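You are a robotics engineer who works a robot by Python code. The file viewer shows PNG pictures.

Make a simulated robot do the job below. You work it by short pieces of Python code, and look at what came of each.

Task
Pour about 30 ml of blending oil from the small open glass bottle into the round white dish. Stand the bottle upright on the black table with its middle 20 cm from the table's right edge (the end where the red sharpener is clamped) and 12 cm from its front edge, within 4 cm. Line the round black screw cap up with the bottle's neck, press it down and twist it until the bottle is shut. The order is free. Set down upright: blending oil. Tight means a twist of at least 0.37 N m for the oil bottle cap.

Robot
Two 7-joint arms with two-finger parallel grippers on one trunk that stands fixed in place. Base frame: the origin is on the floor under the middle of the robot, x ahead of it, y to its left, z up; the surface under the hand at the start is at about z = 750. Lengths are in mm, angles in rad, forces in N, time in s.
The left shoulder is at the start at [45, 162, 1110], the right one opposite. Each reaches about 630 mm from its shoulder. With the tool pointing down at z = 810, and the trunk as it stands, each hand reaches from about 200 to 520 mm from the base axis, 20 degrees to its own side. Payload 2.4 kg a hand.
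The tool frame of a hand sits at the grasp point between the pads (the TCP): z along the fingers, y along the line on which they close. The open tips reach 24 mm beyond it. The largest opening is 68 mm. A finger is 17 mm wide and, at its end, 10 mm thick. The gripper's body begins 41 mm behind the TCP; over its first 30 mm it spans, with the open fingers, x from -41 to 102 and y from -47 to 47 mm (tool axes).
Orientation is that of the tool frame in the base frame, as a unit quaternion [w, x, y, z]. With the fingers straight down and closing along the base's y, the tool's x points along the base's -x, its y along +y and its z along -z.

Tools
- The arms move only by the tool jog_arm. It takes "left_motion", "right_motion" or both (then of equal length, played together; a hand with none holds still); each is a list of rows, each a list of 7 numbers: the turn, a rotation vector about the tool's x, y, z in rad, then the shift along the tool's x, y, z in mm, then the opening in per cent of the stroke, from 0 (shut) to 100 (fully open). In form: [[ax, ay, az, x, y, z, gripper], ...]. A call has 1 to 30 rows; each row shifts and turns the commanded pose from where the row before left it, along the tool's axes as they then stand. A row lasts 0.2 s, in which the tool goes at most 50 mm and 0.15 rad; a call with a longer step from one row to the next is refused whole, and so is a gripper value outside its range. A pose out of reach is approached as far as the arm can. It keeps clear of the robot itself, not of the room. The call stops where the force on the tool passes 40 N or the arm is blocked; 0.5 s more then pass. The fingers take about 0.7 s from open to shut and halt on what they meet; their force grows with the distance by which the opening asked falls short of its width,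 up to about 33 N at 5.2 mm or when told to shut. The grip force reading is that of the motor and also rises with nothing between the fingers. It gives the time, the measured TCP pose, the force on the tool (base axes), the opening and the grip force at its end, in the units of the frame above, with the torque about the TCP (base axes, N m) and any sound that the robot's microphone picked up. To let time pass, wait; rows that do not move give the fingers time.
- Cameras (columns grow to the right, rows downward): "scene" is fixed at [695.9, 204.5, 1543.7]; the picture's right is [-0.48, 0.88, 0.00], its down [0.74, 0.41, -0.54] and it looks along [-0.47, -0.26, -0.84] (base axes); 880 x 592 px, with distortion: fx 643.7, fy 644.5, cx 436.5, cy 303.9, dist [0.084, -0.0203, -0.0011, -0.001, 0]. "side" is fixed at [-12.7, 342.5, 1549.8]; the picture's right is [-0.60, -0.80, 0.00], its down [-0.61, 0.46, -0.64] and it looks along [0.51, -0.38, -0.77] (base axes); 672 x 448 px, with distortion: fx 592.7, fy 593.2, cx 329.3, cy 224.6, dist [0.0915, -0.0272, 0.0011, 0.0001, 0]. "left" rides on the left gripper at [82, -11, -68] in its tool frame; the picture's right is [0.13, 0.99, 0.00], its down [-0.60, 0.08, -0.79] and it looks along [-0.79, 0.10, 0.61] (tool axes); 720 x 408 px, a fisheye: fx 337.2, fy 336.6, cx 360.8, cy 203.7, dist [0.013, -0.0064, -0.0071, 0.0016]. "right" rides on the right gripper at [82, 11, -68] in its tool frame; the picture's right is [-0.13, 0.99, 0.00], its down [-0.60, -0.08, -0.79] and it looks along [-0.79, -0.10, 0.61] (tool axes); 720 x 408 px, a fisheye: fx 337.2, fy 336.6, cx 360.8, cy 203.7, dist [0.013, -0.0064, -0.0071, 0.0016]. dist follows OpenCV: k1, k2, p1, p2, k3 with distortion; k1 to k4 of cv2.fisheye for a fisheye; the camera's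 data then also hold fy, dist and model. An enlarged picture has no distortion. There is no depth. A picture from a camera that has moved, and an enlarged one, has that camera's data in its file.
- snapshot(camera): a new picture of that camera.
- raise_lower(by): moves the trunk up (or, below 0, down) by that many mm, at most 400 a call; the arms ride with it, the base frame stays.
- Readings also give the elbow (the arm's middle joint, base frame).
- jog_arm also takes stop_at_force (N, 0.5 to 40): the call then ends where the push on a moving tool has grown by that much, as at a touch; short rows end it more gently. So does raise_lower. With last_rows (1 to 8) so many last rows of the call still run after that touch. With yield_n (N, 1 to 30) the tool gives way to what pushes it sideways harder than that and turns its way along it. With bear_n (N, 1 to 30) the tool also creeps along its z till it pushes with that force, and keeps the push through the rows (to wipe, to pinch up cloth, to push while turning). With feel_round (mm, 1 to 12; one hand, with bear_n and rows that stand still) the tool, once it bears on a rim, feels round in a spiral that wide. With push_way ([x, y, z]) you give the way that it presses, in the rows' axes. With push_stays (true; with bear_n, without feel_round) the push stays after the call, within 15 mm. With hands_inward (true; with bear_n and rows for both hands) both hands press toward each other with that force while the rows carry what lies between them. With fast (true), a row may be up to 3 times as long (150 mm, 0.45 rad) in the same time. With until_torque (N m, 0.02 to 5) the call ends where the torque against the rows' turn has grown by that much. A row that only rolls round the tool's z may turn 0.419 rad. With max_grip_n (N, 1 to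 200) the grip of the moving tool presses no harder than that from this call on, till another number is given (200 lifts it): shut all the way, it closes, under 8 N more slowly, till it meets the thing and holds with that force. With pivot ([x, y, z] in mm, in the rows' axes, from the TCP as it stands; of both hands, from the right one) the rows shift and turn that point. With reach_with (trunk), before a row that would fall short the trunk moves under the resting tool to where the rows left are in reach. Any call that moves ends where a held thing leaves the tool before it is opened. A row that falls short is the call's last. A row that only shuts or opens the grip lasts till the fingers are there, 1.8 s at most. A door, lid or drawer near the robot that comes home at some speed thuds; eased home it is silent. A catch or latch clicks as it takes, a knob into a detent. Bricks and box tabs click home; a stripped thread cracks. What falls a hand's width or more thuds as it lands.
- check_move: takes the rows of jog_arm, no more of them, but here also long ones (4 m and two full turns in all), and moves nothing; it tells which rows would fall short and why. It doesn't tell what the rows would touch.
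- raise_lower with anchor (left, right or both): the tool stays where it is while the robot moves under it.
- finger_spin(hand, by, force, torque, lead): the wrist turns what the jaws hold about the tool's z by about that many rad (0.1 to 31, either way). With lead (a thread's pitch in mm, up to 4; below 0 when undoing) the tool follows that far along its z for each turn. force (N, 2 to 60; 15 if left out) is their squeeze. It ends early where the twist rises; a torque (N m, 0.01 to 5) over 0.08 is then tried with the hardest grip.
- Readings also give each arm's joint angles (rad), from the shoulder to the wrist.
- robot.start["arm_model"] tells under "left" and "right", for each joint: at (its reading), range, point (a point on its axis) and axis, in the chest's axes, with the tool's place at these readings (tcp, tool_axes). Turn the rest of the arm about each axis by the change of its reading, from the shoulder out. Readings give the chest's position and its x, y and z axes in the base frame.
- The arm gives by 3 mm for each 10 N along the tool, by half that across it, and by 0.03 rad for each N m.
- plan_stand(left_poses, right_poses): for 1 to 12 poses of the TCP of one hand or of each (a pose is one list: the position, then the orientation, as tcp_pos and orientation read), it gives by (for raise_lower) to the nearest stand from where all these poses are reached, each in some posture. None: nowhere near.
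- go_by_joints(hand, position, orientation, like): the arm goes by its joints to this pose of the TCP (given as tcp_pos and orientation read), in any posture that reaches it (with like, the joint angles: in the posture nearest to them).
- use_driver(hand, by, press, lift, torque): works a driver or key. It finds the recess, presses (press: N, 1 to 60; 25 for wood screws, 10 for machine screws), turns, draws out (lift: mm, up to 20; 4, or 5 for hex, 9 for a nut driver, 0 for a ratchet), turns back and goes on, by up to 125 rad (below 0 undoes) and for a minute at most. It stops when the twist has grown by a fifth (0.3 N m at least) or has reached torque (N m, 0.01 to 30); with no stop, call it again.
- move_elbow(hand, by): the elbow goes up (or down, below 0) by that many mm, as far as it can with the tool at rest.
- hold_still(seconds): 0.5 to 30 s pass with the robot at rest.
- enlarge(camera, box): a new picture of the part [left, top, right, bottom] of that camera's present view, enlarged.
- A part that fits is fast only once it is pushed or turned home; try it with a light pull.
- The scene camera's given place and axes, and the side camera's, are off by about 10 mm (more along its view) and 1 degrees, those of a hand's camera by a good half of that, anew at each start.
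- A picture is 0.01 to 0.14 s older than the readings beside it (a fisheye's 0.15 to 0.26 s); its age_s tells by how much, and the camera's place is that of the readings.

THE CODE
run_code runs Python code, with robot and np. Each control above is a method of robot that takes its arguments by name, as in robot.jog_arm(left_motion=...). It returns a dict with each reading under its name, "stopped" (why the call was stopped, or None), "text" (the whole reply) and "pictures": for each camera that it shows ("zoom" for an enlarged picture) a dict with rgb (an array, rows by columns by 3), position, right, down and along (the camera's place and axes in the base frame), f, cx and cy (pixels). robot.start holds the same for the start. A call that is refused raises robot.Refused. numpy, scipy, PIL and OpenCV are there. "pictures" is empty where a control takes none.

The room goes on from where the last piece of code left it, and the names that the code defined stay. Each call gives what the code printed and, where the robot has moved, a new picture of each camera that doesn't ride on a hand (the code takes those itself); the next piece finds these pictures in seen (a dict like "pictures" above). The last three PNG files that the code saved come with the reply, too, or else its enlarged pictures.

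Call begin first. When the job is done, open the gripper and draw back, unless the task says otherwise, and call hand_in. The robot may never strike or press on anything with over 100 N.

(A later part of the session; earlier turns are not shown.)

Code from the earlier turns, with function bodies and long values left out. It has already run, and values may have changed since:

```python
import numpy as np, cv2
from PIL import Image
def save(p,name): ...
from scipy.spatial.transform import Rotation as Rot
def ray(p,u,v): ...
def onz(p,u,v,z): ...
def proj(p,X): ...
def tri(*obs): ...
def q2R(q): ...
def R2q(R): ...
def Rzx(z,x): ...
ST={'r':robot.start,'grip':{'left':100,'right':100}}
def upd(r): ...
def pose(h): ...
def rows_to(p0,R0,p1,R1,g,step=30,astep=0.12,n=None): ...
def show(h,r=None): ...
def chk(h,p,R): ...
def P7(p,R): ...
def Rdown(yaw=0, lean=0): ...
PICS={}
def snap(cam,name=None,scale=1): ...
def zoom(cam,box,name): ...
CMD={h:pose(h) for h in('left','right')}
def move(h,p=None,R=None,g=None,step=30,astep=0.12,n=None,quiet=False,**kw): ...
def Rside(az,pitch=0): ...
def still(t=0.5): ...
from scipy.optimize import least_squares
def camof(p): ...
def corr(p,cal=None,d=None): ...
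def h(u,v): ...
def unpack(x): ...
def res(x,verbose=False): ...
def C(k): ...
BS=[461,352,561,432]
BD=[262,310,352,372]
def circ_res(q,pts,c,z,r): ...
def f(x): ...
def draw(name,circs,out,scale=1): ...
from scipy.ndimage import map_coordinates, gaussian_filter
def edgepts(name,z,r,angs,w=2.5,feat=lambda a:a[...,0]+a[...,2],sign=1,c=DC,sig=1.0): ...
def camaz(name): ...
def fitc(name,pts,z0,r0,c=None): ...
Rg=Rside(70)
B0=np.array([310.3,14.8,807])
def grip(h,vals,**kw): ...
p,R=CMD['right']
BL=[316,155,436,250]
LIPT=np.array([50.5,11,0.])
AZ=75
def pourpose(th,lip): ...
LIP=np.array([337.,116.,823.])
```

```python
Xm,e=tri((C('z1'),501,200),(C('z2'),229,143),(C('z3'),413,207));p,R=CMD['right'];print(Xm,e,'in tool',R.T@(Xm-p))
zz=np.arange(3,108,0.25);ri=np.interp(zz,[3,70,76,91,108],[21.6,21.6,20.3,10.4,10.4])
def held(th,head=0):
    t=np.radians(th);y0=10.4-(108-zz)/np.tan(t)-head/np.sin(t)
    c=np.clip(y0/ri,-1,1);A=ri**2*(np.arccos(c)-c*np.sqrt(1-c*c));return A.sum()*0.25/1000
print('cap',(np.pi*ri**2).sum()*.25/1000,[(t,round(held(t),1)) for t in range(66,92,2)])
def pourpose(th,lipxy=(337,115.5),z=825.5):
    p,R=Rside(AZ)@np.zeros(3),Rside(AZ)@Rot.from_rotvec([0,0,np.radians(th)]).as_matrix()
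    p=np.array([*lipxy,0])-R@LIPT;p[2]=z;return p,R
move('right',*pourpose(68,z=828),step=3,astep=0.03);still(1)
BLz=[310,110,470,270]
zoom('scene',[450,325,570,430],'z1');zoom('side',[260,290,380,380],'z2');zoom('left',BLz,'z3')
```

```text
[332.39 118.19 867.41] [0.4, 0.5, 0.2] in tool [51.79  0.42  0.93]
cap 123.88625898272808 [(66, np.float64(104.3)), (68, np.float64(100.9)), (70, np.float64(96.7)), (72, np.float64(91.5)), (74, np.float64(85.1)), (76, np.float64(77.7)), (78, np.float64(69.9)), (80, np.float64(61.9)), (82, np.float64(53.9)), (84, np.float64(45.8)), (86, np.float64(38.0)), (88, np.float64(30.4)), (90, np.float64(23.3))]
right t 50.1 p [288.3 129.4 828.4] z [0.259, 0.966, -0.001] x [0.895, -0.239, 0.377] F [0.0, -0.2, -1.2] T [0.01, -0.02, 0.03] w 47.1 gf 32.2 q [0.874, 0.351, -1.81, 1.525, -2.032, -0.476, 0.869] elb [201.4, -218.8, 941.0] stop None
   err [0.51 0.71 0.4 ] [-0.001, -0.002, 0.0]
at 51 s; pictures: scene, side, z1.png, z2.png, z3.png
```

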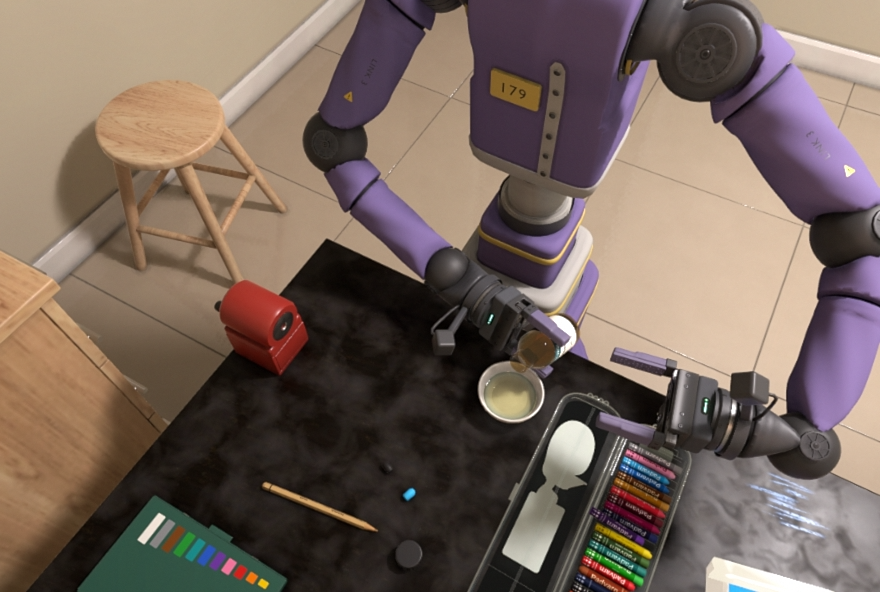

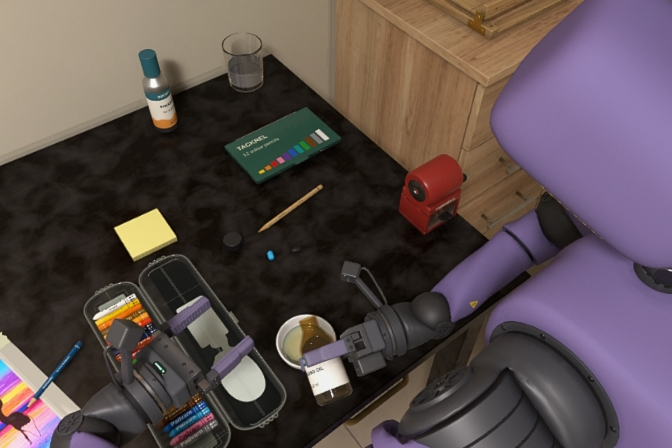

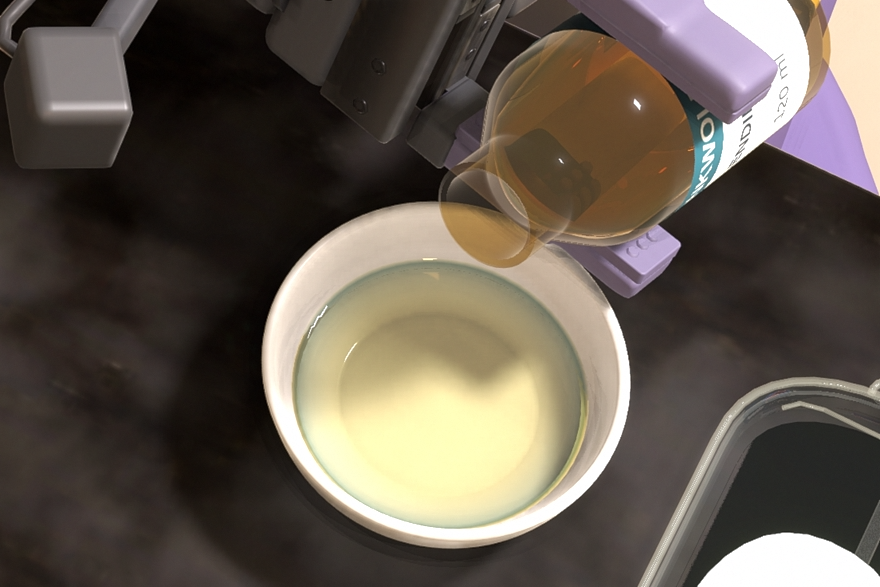

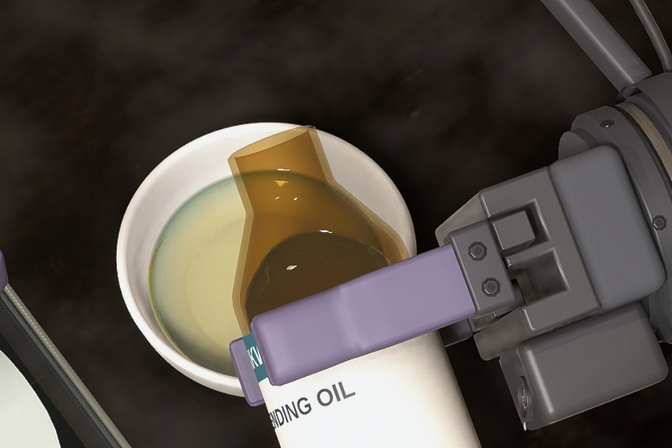

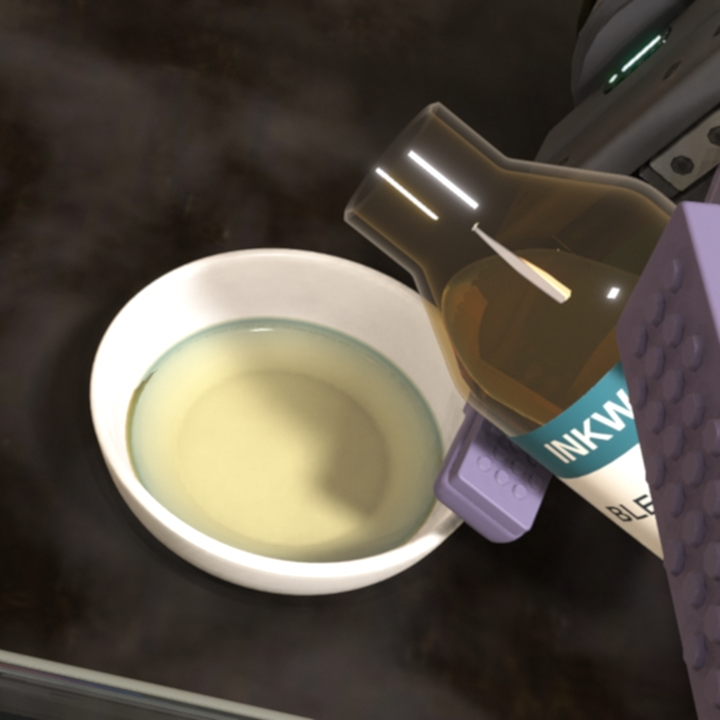

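```python
def level(name,lo=762,hi=779,span=None,dbg=None):
    q=C(name);az=camaz(name)
    e1=edgepts(name,778.4,41.7,az+np.array(list(range(-130,-35,5))+list(range(40,131,5))),sign=-1,w=3.5)
    a,ea=fitc(name,e1[e1[:,2]>np.percentile(e1[:,2],25)],778.4,41.7);c=a[:2]
    angs=az+(np.arange(-100,101,4) if span is None else span)
    rgb=q['rgb'].astype(float);F=gaussian_filter(np.log(rgb[...,0]+20)+np.log(rgb[...,2]+20),1.2)
    zs=np.arange(lo,hi,0.1);ca,sa=np.cos(np.radians(angs)),np.sin(np.radians(angs));best=[]
    for sl in (0.3,0.35,0.4,0.45,0.5):
        for z in zs:
            r=33.8+sl*(z-764.5);g=[]
            for dr in(-0.3,0.3):
                uv=proj(q,np.stack([c[0]+(r+dr)*ca,c[1]+(r+dr)*sa,0*ca+z],1));g.append(map_coordinates(F,[uv[:,1],uv[:,0]],order=1))
            best.append((np.mean(np.clip(g[1]-g[0],-0.1,0.3)),z,r))
    _,z,r=max(best)
    e=edgepts(name,z,r,angs,w=1.0,c=c)
    so=least_squares(lambda x:circ_res(q,e[:,:2],c,x[0],x[1]),[z,r],loss='soft_l1',f_scale=0.08)
    if dbg: draw(name,[([*c,so.x[0]],[0,0,1],so.x[1]),([*c,778.4],[0,0,1],a[2])],dbg)
    return so.x
BSz=[450,325,570,430]
base={'s':level('z1'),'l':level('z3')};print(base,level('ds0'),level('dd0'),level('dl0'))
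def vol(x,b): return np.pi*(x[0]-b[0])*(x[1]**2+x[1]*b[1]+b[1]**2)/3/1000
def gauge(dbg=False):
    zoom('scene',BSz,'gs');zoom('left',BLz,'gl')
    a=level('gs',dbg='gso.png' if dbg else None);b=level('gl',dbg='glo.png' if dbg else None)
    va,vb=vol(a,base['s']),vol(b,base['l']);print('   level',a,b,'ml %.1f %.1f'%(va,vb));return va,vb
for th in (73,75,76.5,78,79.5):
    move('right',*pourpose(th,z=826),step=3,astep=0.02,quiet=True);still(1.5);print(th,ST['r']['clock'])
    v=gauge()
    if max(v)>1.5: break
show('right')
```

```text
{'s': array([764.85,  33.8 ]), 'l': array([763.55,  35.94])} [765.49  33.71] [765.    33.98] [764.43  34.15]
73 53.9
   level [764.89  33.82] [764.74  34.21] ml 0.1 4.6
right t 53.9 p [286.6 129.7 824.7] z [0.257, 0.966, -0.005] x [0.924, -0.244, 0.295] F [-0.4, -0.1, -1.5] T [-0.01, 0.0, 0.0] w 47.1 gf 32.5 q [0.88, 0.346, -1.826, 1.522, -2.012, -0.485, 0.942] elb [204.8, -219.6, 938.8] stop None
at 54 s; pictures: scene, side, gs.png, gl.png
```

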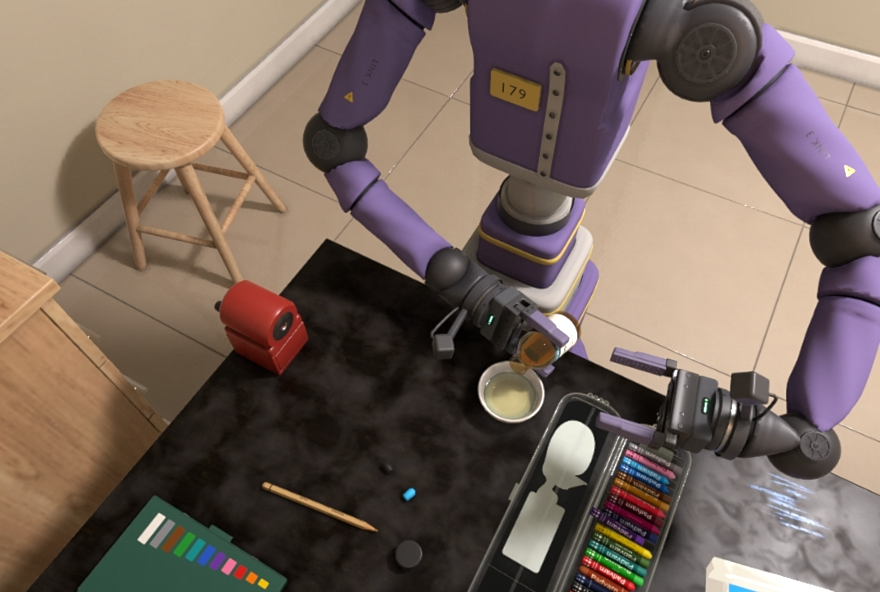

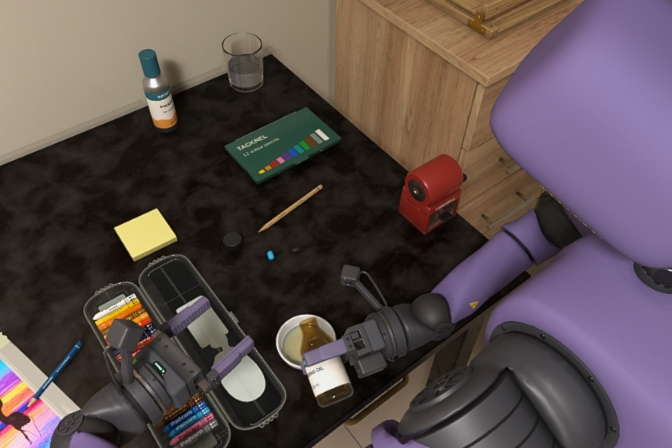

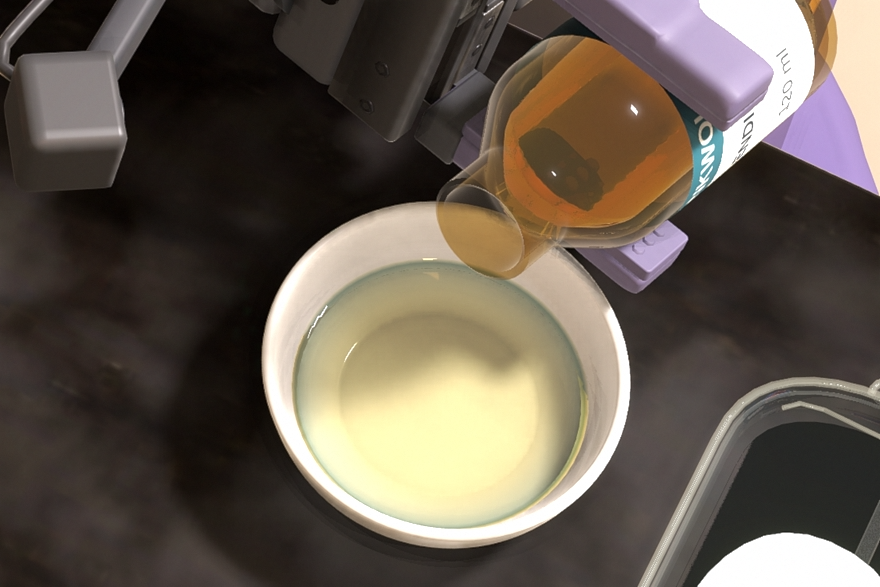

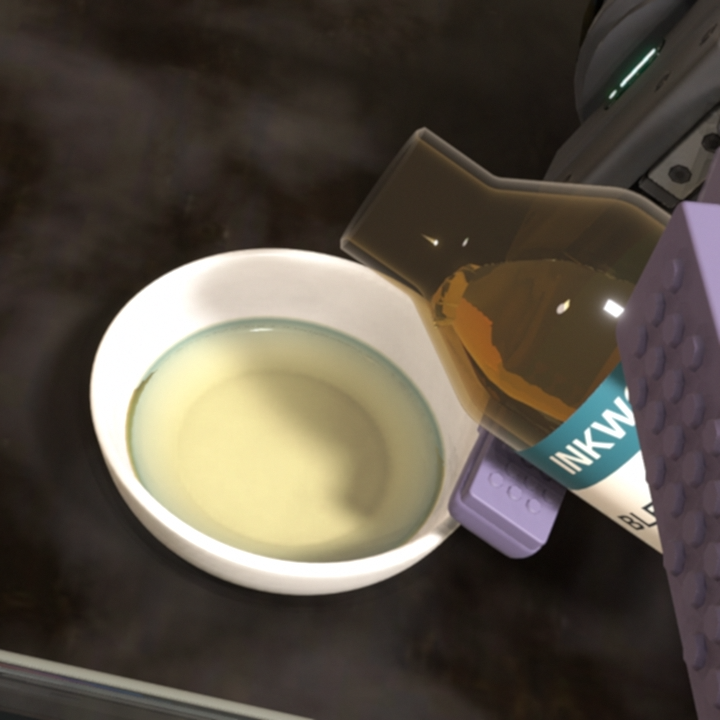

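```python
base['l']=level('gl');PICS['gs0']=PICS['gs'];PICS['gl0']=PICS['gl']
for th in (76,78,79.5,81,82):
    move('right',*pourpose(th,z=826),step=3,astep=0.02,quiet=True);still(1.5);print(th,ST['r']['clock']);TH=th
    v=gauge()
    if v[0]>1.5: break
show('right')
```

```text
76 56.5
   level [764.81  33.83] [764.38  35.89] ml -0.1 -1.4
78 58.8
   level [764.91  33.78] [764.4   34.39] ml 0.2 -1.3
79.5 60.9
   level [764.91  33.8 ] [764.89  34.01] ml 0.2 0.5
81 63.0
   level [764.91  33.79] [764.92  33.94] ml 0.2 0.7
82 65.0
   level [763.24  33.25] [763.19  33.81] ml -5.7 -5.6
right t 65.0 p [285.8 128.4 825.2] z [0.256, 0.967, 0.003] x [0.956, -0.253, 0.145] F [0.3, -0.6, -1.2] T [-0.03, -0.03, 0.01] w 47.1 gf 31.8 q [0.899, 0.344, -1.854, 1.525, -1.983, -0.51, 1.084] elb [207.5, -218.5, 945.0] stop None
at 65 s; pictures: scene, side, gs.png, gl.png
```

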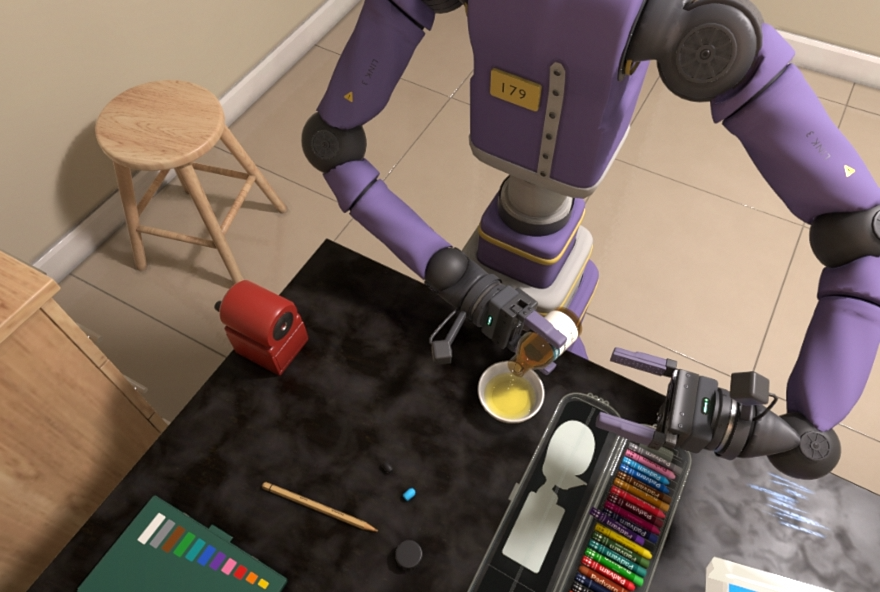

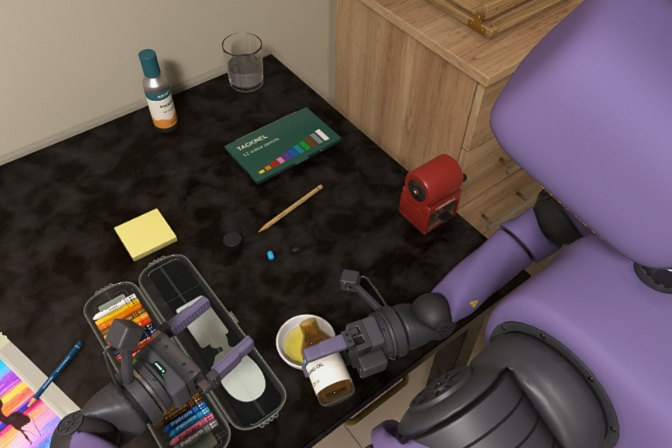

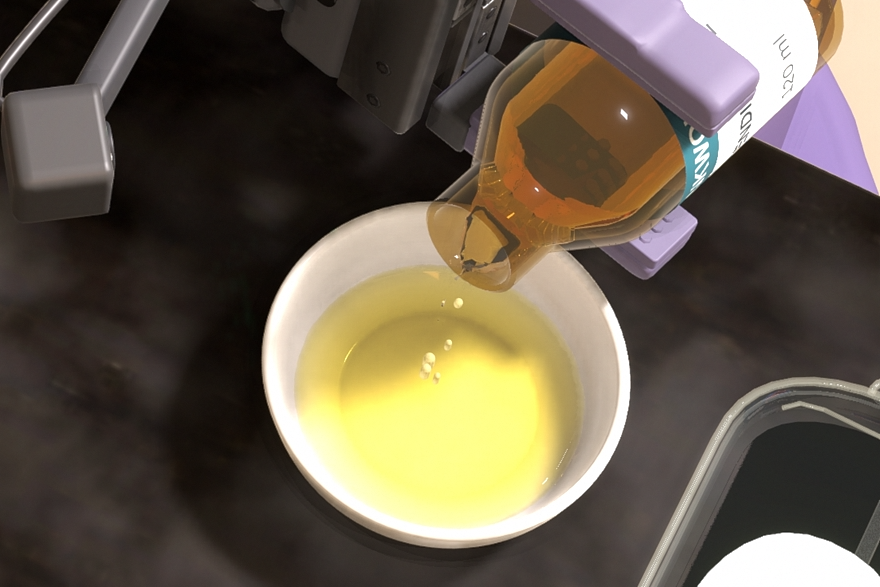

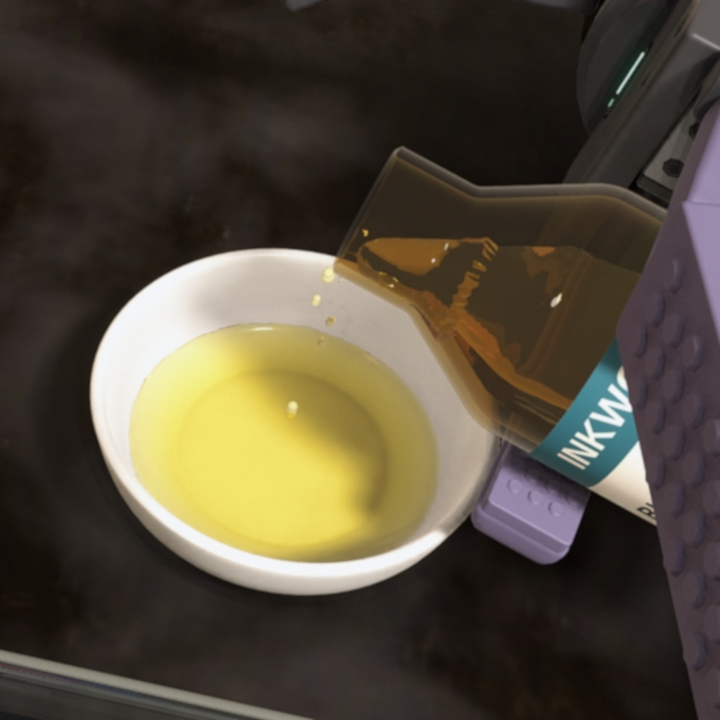

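```python
PICS['gs1']=PICS['gs'];PICS['gl1']=PICS['gl']
base={'s':np.array([763.1,33.2]),'l':np.array([763.05,33.75])}
for th in (83.5,85,86,87):
    move('right',*pourpose(th,z=826),step=3,astep=0.02,quiet=True);still(2);print(th,ST['r']['clock']);TH=th
    v=gauge(True)
    if max(v)>18: break
show('right')
```

```text
83.5 68.7
   level [765.    34.24] [765.44  34.89] ml 6.8 8.8
85 73.9
   level [767.23  35.48] [766.63  35.68] ml 15.3 13.5
86 79.6
   level [767.65  35.89] [767.93  36.22] ml 17.1 18.8
right t 79.6 p [287.3 128.5 825.2] z [0.257, 0.966, 0.003] x [0.964, -0.256, 0.075] F [0.7, -1.0, -1.3] T [0.0, -0.03, 0.04] w 47.0 gf 32.2 q [0.909, 0.342, -1.869, 1.52, -1.974, -0.52, 1.154] elb [211.4, -218.9, 945.4] stop None
at 80 s; pictures: scene, side, gl.png, gso.png, glo.png
```

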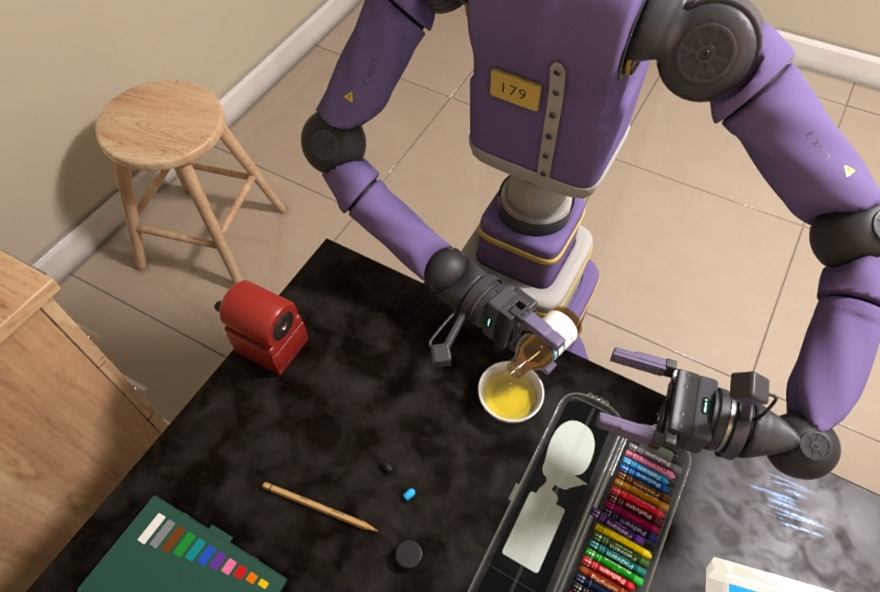

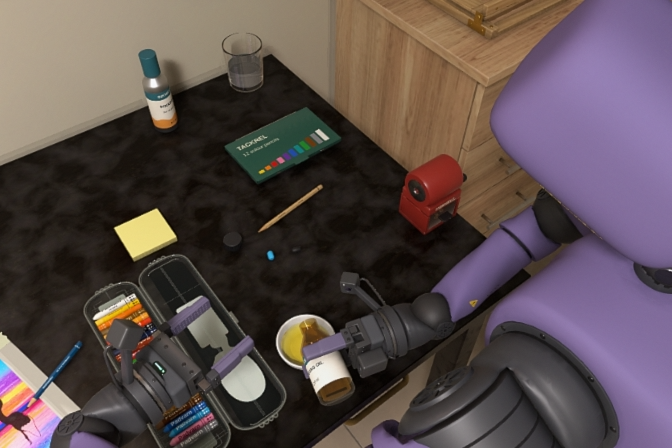

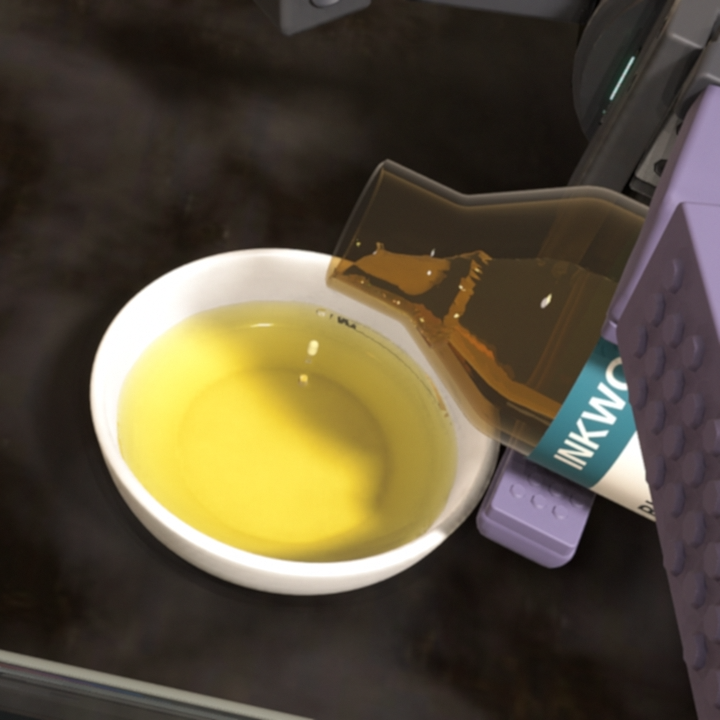

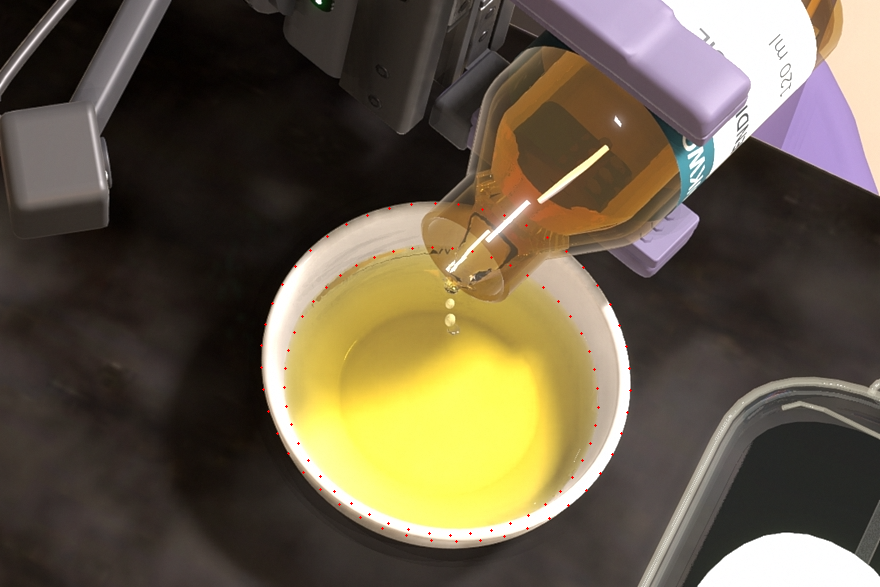

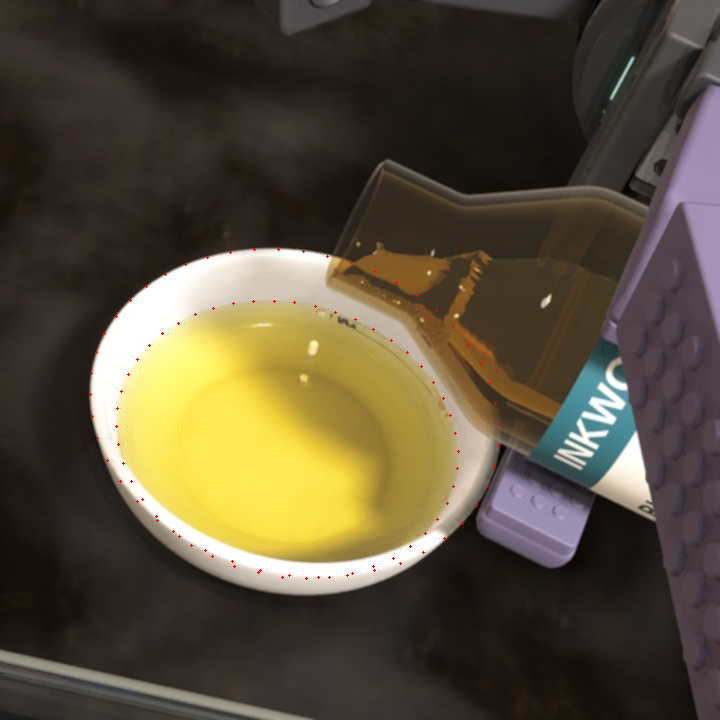

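```python
for th in (87.2,88.2,88.7,89.1,89.5,89.9,90.3):
    move('right',*pourpose(th,z=826),step=3,astep=0.02,quiet=True);still(1.5);print(th,ST['r']['clock']);TH=th
    v=gauge()
    if np.mean(v)>28.0: break
move('right',*pourpose(78,z=827),step=3,astep=0.06,quiet=True);still(3)
gauge(True);show('right')
```

```text
87.2 85.9
   level [768.13  36.46] [769.34  36.87] ml 19.2 24.7
88.2 89.9
   level [769.42  36.45] [769.52  36.96] ml 24.1 25.4
88.7 93.5
   level [770.68  36.82] [770.55  37.08] ml 29.2 29.6
   level [772.68  37.06] [773.65  35.22] ml 37.2 39.6
right t 99.7 p [287.2 129.7 826.3] z [0.258, 0.966, -0.004] x [0.945, -0.252, 0.209] F [0.0, 0.0, -1.8] T [0.02, -0.03, -0.01] w 47.0 gf 32.0 q [0.897, 0.347, -1.84, 1.531, -1.988, -0.492, 1.021] elb [205.4, -221.7, 942.5] stop None
at 100 s; pictures: scene, side, gl.png, gso.png, glo.png
```

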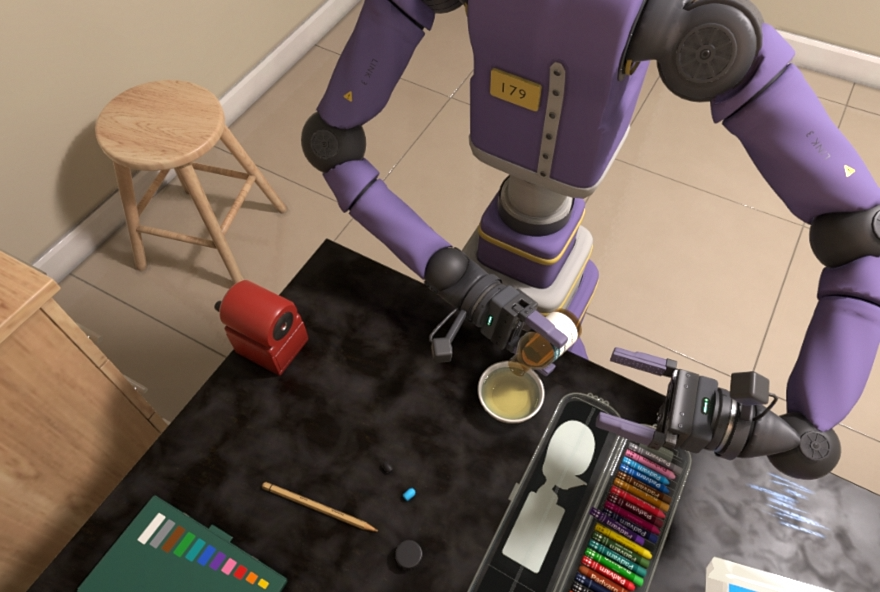

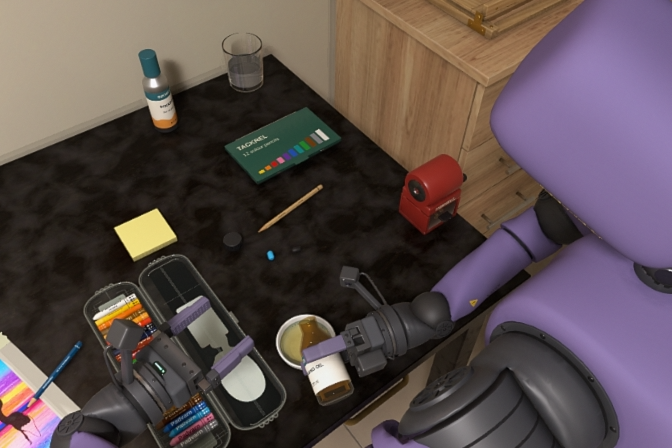

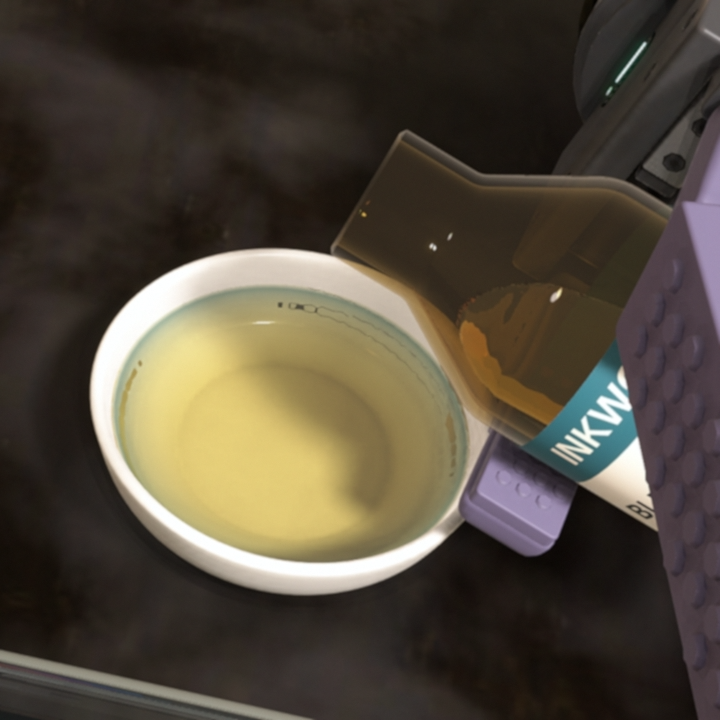

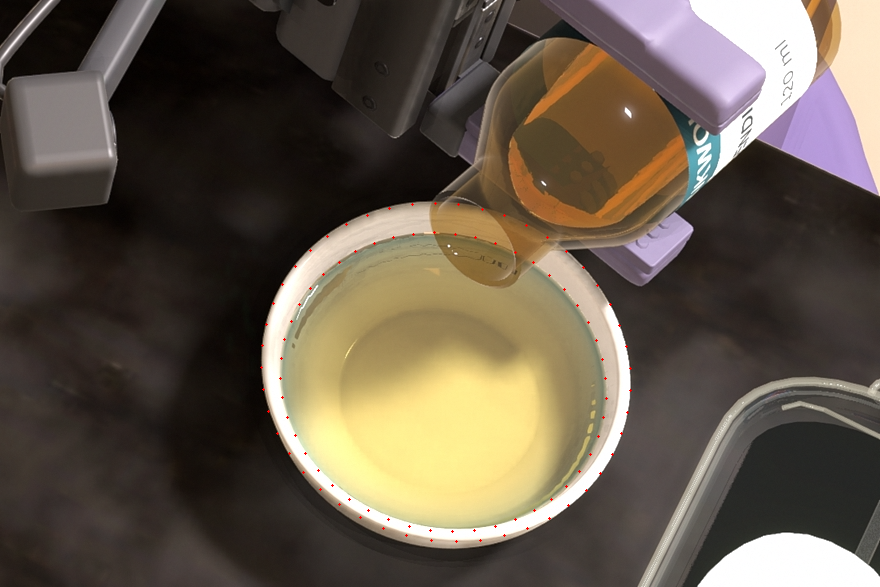

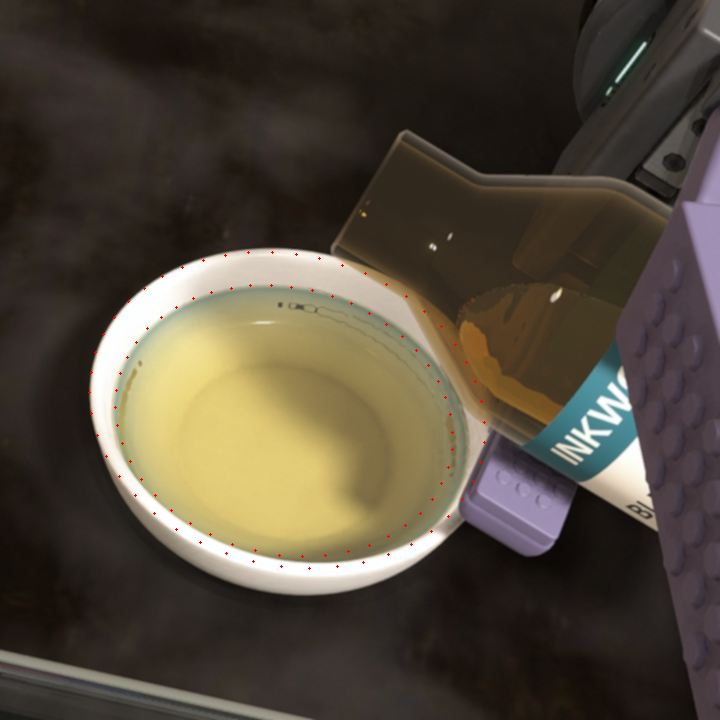

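```python
move('right',*pourpose(60,z=845),step=5,astep=0.06,quiet=True)
move('right',[292,126,862],Rside(AZ),step=5,astep=0.08,quiet=True)
Rp=Rside(55);GOAL=np.array([357.,-44.])
move('right',[*GOAL,850],Rp,step=12,astep=0.06);still(2)
zoom('scene',BS,'ds1'); zoom('side',BD,'dd1');zoom('left',BL,'dl1')
for a,b in(('ds0','ds1'),('dd0','dd1'),('dl0','dl1')):
    x0,x1=level(a),level(b);print(a,x0,x1,vol(x1,x0))
zoom('right',[250,120,500,290],'lev1')
Image.fromarray(np.hstack([PICS['lev0']['rgb'],PICS['lev1']['rgb']])).save('levs.png')
save(PICS['ds1'],'a.png');zoom('scene',[400,280,620,450],'b')
```

```text
right t 108.0 p [356.9 -43.  849.5] z [0.571, 0.821, -0.003] x [-0.001, 0.004, 1.0] F [0.4, -0.5, -1.5] T [-0.02, 0.03, -0.02] w 47.0 gf 31.9 q [0.635, 0.873, -1.365, 1.74, -2.302, -0.456, -0.056] elb [137.0, -327.9, 967.1] stop None
   err [-0.1  1.  -0.5] [-0.004, -0.001, 0.003]
ds0 [765.49  33.71] [772.63  37.02] 28.082934644314218
dd0 [765.    33.98] [771.56  37.4 ] 26.248267299203984
dl0 [764.43  34.15] [771.01  37.67] 26.708446396423327
at 110 s; pictures: scene, side, levs.png, a.png, b.png
```

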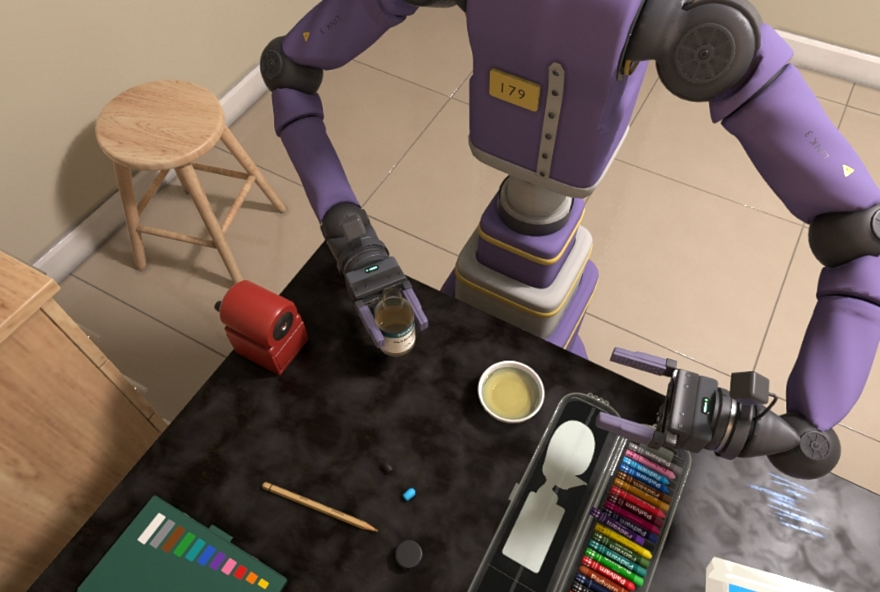

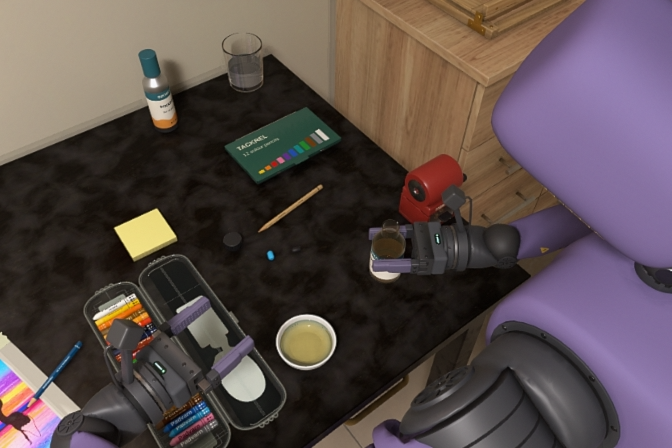

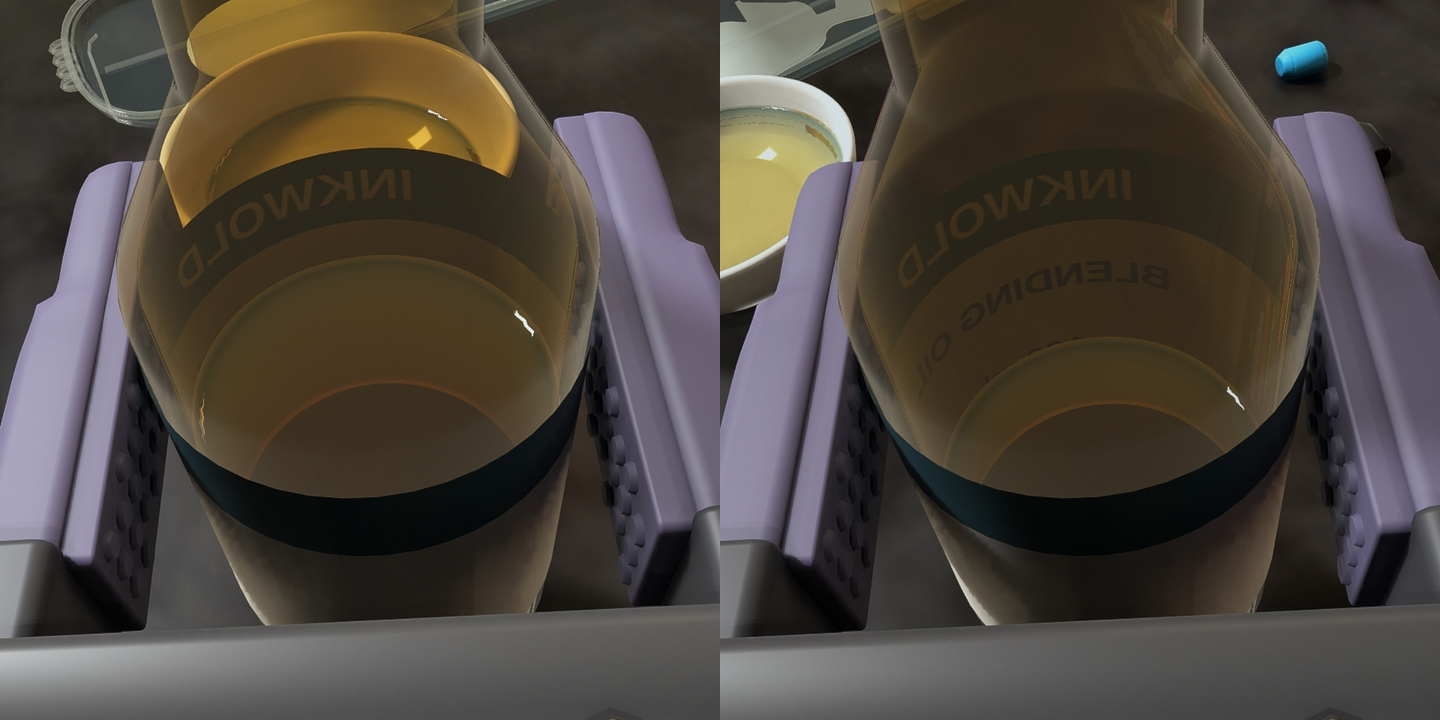

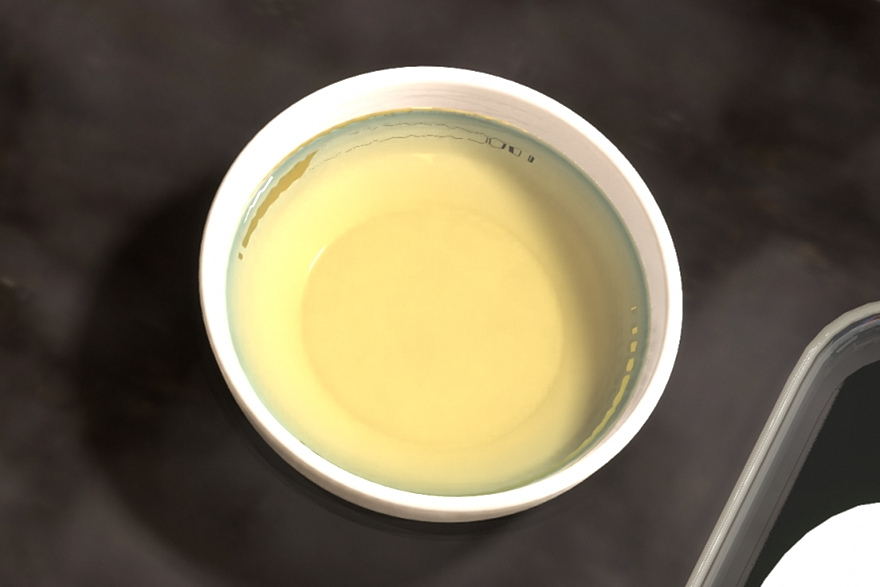

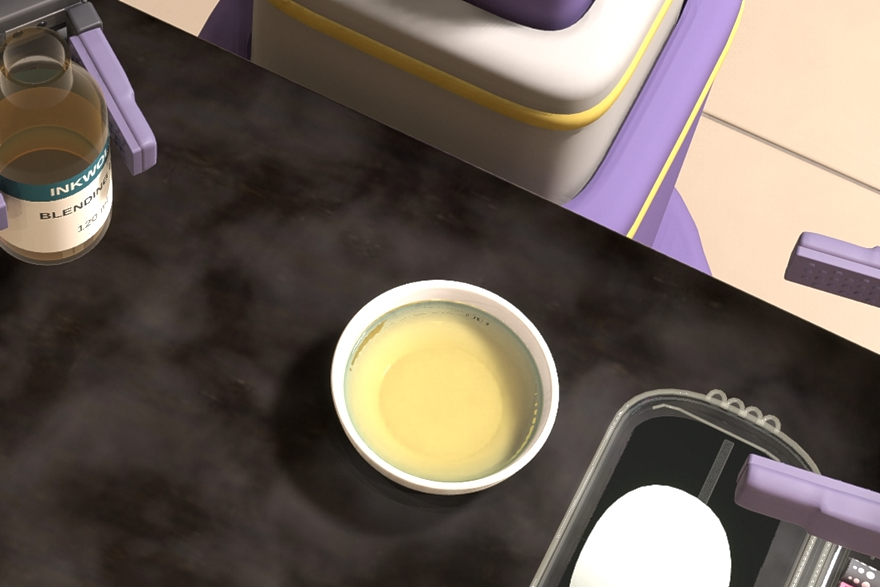

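```python
def toolcam(name):
    q=C(name);p,R=PICS[name]['tcp'];q=dict(q);q['position']=R.T@(q['position']-p)
    for k in('right','down','along'): q[k]=R.T@q[k]
    return q
def oncyl(q,u,v,r,far=True,c=(0.3,0.5)):
    o,d=ray(q,u,v);oo=o[1:]-c;dd=d[1:];a=dd@dd;b=oo@dd;cc=oo@oo-r*r;t=(-b+(1 if far else -1)*np.sqrt(b*b-a*cc))/a;return (o+t*d)[0]+57.5
q=toolcam('lev0')
print('label top far/near',oncyl(q,385,148,23.7),oncyl(q,360,498,23.7,False),'band bottom',oncyl(q,385,220,23.7),oncyl(q,365,555,23.7,False))
for r_ in (20.5,21,21.5,22):
    a=oncyl(q,385,255,r_);b=oncyl(q,390,337,r_);print(r_,a,b,np.pi*r_**2*(a-b)/1000)
# radius of the surface from its arc
for nm,pts in (('lev0',[(385,255),(300,272),(240,315),(205,370),(470,272),(525,320),(552,370)]),('lev1',[(390,337),(320,352),(265,395),(235,440),(460,350),(510,390),(540,425)])):
    def f(x):
        r=[]
        for u,v in pts:
            o,d=ray(q,u,v);P=o+d*(x[0]-o[0])/d[0];r.append(np.linalg.norm(P[1:]-[0.3,0.5])-x[1])
        return r
    so=least_squares(f,[-10,21]);print(nm,so.x+[57.5,0],np.std(so.fun))
```

```text
label top far/near 62.341698696498284 58.423783107463834 band bottom 49.84705109777195 45.59192825316893
20.5 46.317399046494046 28.20146397484804 23.917641406410464
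21 45.792440461820874 27.573800393694157 25.240875696222783
21.5 45.26777023137109 26.946395561298246 26.606322357047926
22 44.74336826715292 26.31923154774414 28.014468162151427
lev0 [44.96 21.87] 0.22983193605304766
lev1 [25.67 22.37] 0.3322988545008071
at 110 s; pictures: none, as the robot has not moved
```

```python
move('right',[*GOAL,815],Rp,step=8);still()
r=move('right',[*GOAL,803],Rp,step=0.8,stop_at_force=2.5);still(1);show('right')
zoom('scene',[340,270,460,380],'z1')
```

```text
right t 111.4 p [355.9 -43.6 812.6] z [0.572, 0.82, -0.003] x [-0.003, 0.005, 1.0] F [0.1, -0.9, -2.1] T [0.01, -0.01, 0.02] w 47.0 gf 32.3 q [0.635, 0.784, -1.44, 1.55, -2.365, -0.579, -0.009] elb [140.1, -312.4, 950.0] stop None
   err [-1.1  0.4 -2.4] [-0.005, -0.003, 0.002]
resync [-0.5 -0.1  4.6] [-0. -0.  0.]
right t 114.4 p [356.5 -44.1 807.6] z [0.571, 0.821, -0.002] x [-0.002, 0.004, 1.0] F [0.9, -0.8, -1.3] T [-0.03, 0.0, 0.04] w 47.0 gf 31.5 q [0.639, 0.768, -1.45, 1.513, -2.375, -0.6, 0.005] elb [143.8, -307.9, 948.8] stop stopped in row 10 (right hand): the force on the tool changed by as much as was asked; the commanded pose now lies on the row's line, as far along as the tool got
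   err [-0.5 -0.1  4.6] [-0.004, -0.002, 0.003]
right t 115.4 p [356.4 -44.1 807.6] z [0.57, 0.822, -0.004] x [-0.001, 0.006, 1.0] F [-0.4, -0.1, -0.8] T [0.0, 0.0, 0.02] w 47.0 gf 31.6 q [0.639, 0.768, -1.45, 1.513, -2.375, -0.6, 0.005] elb [143.8, -307.9, 948.8] stop None
at 115 s; pictures: scene, side, z1.png
```

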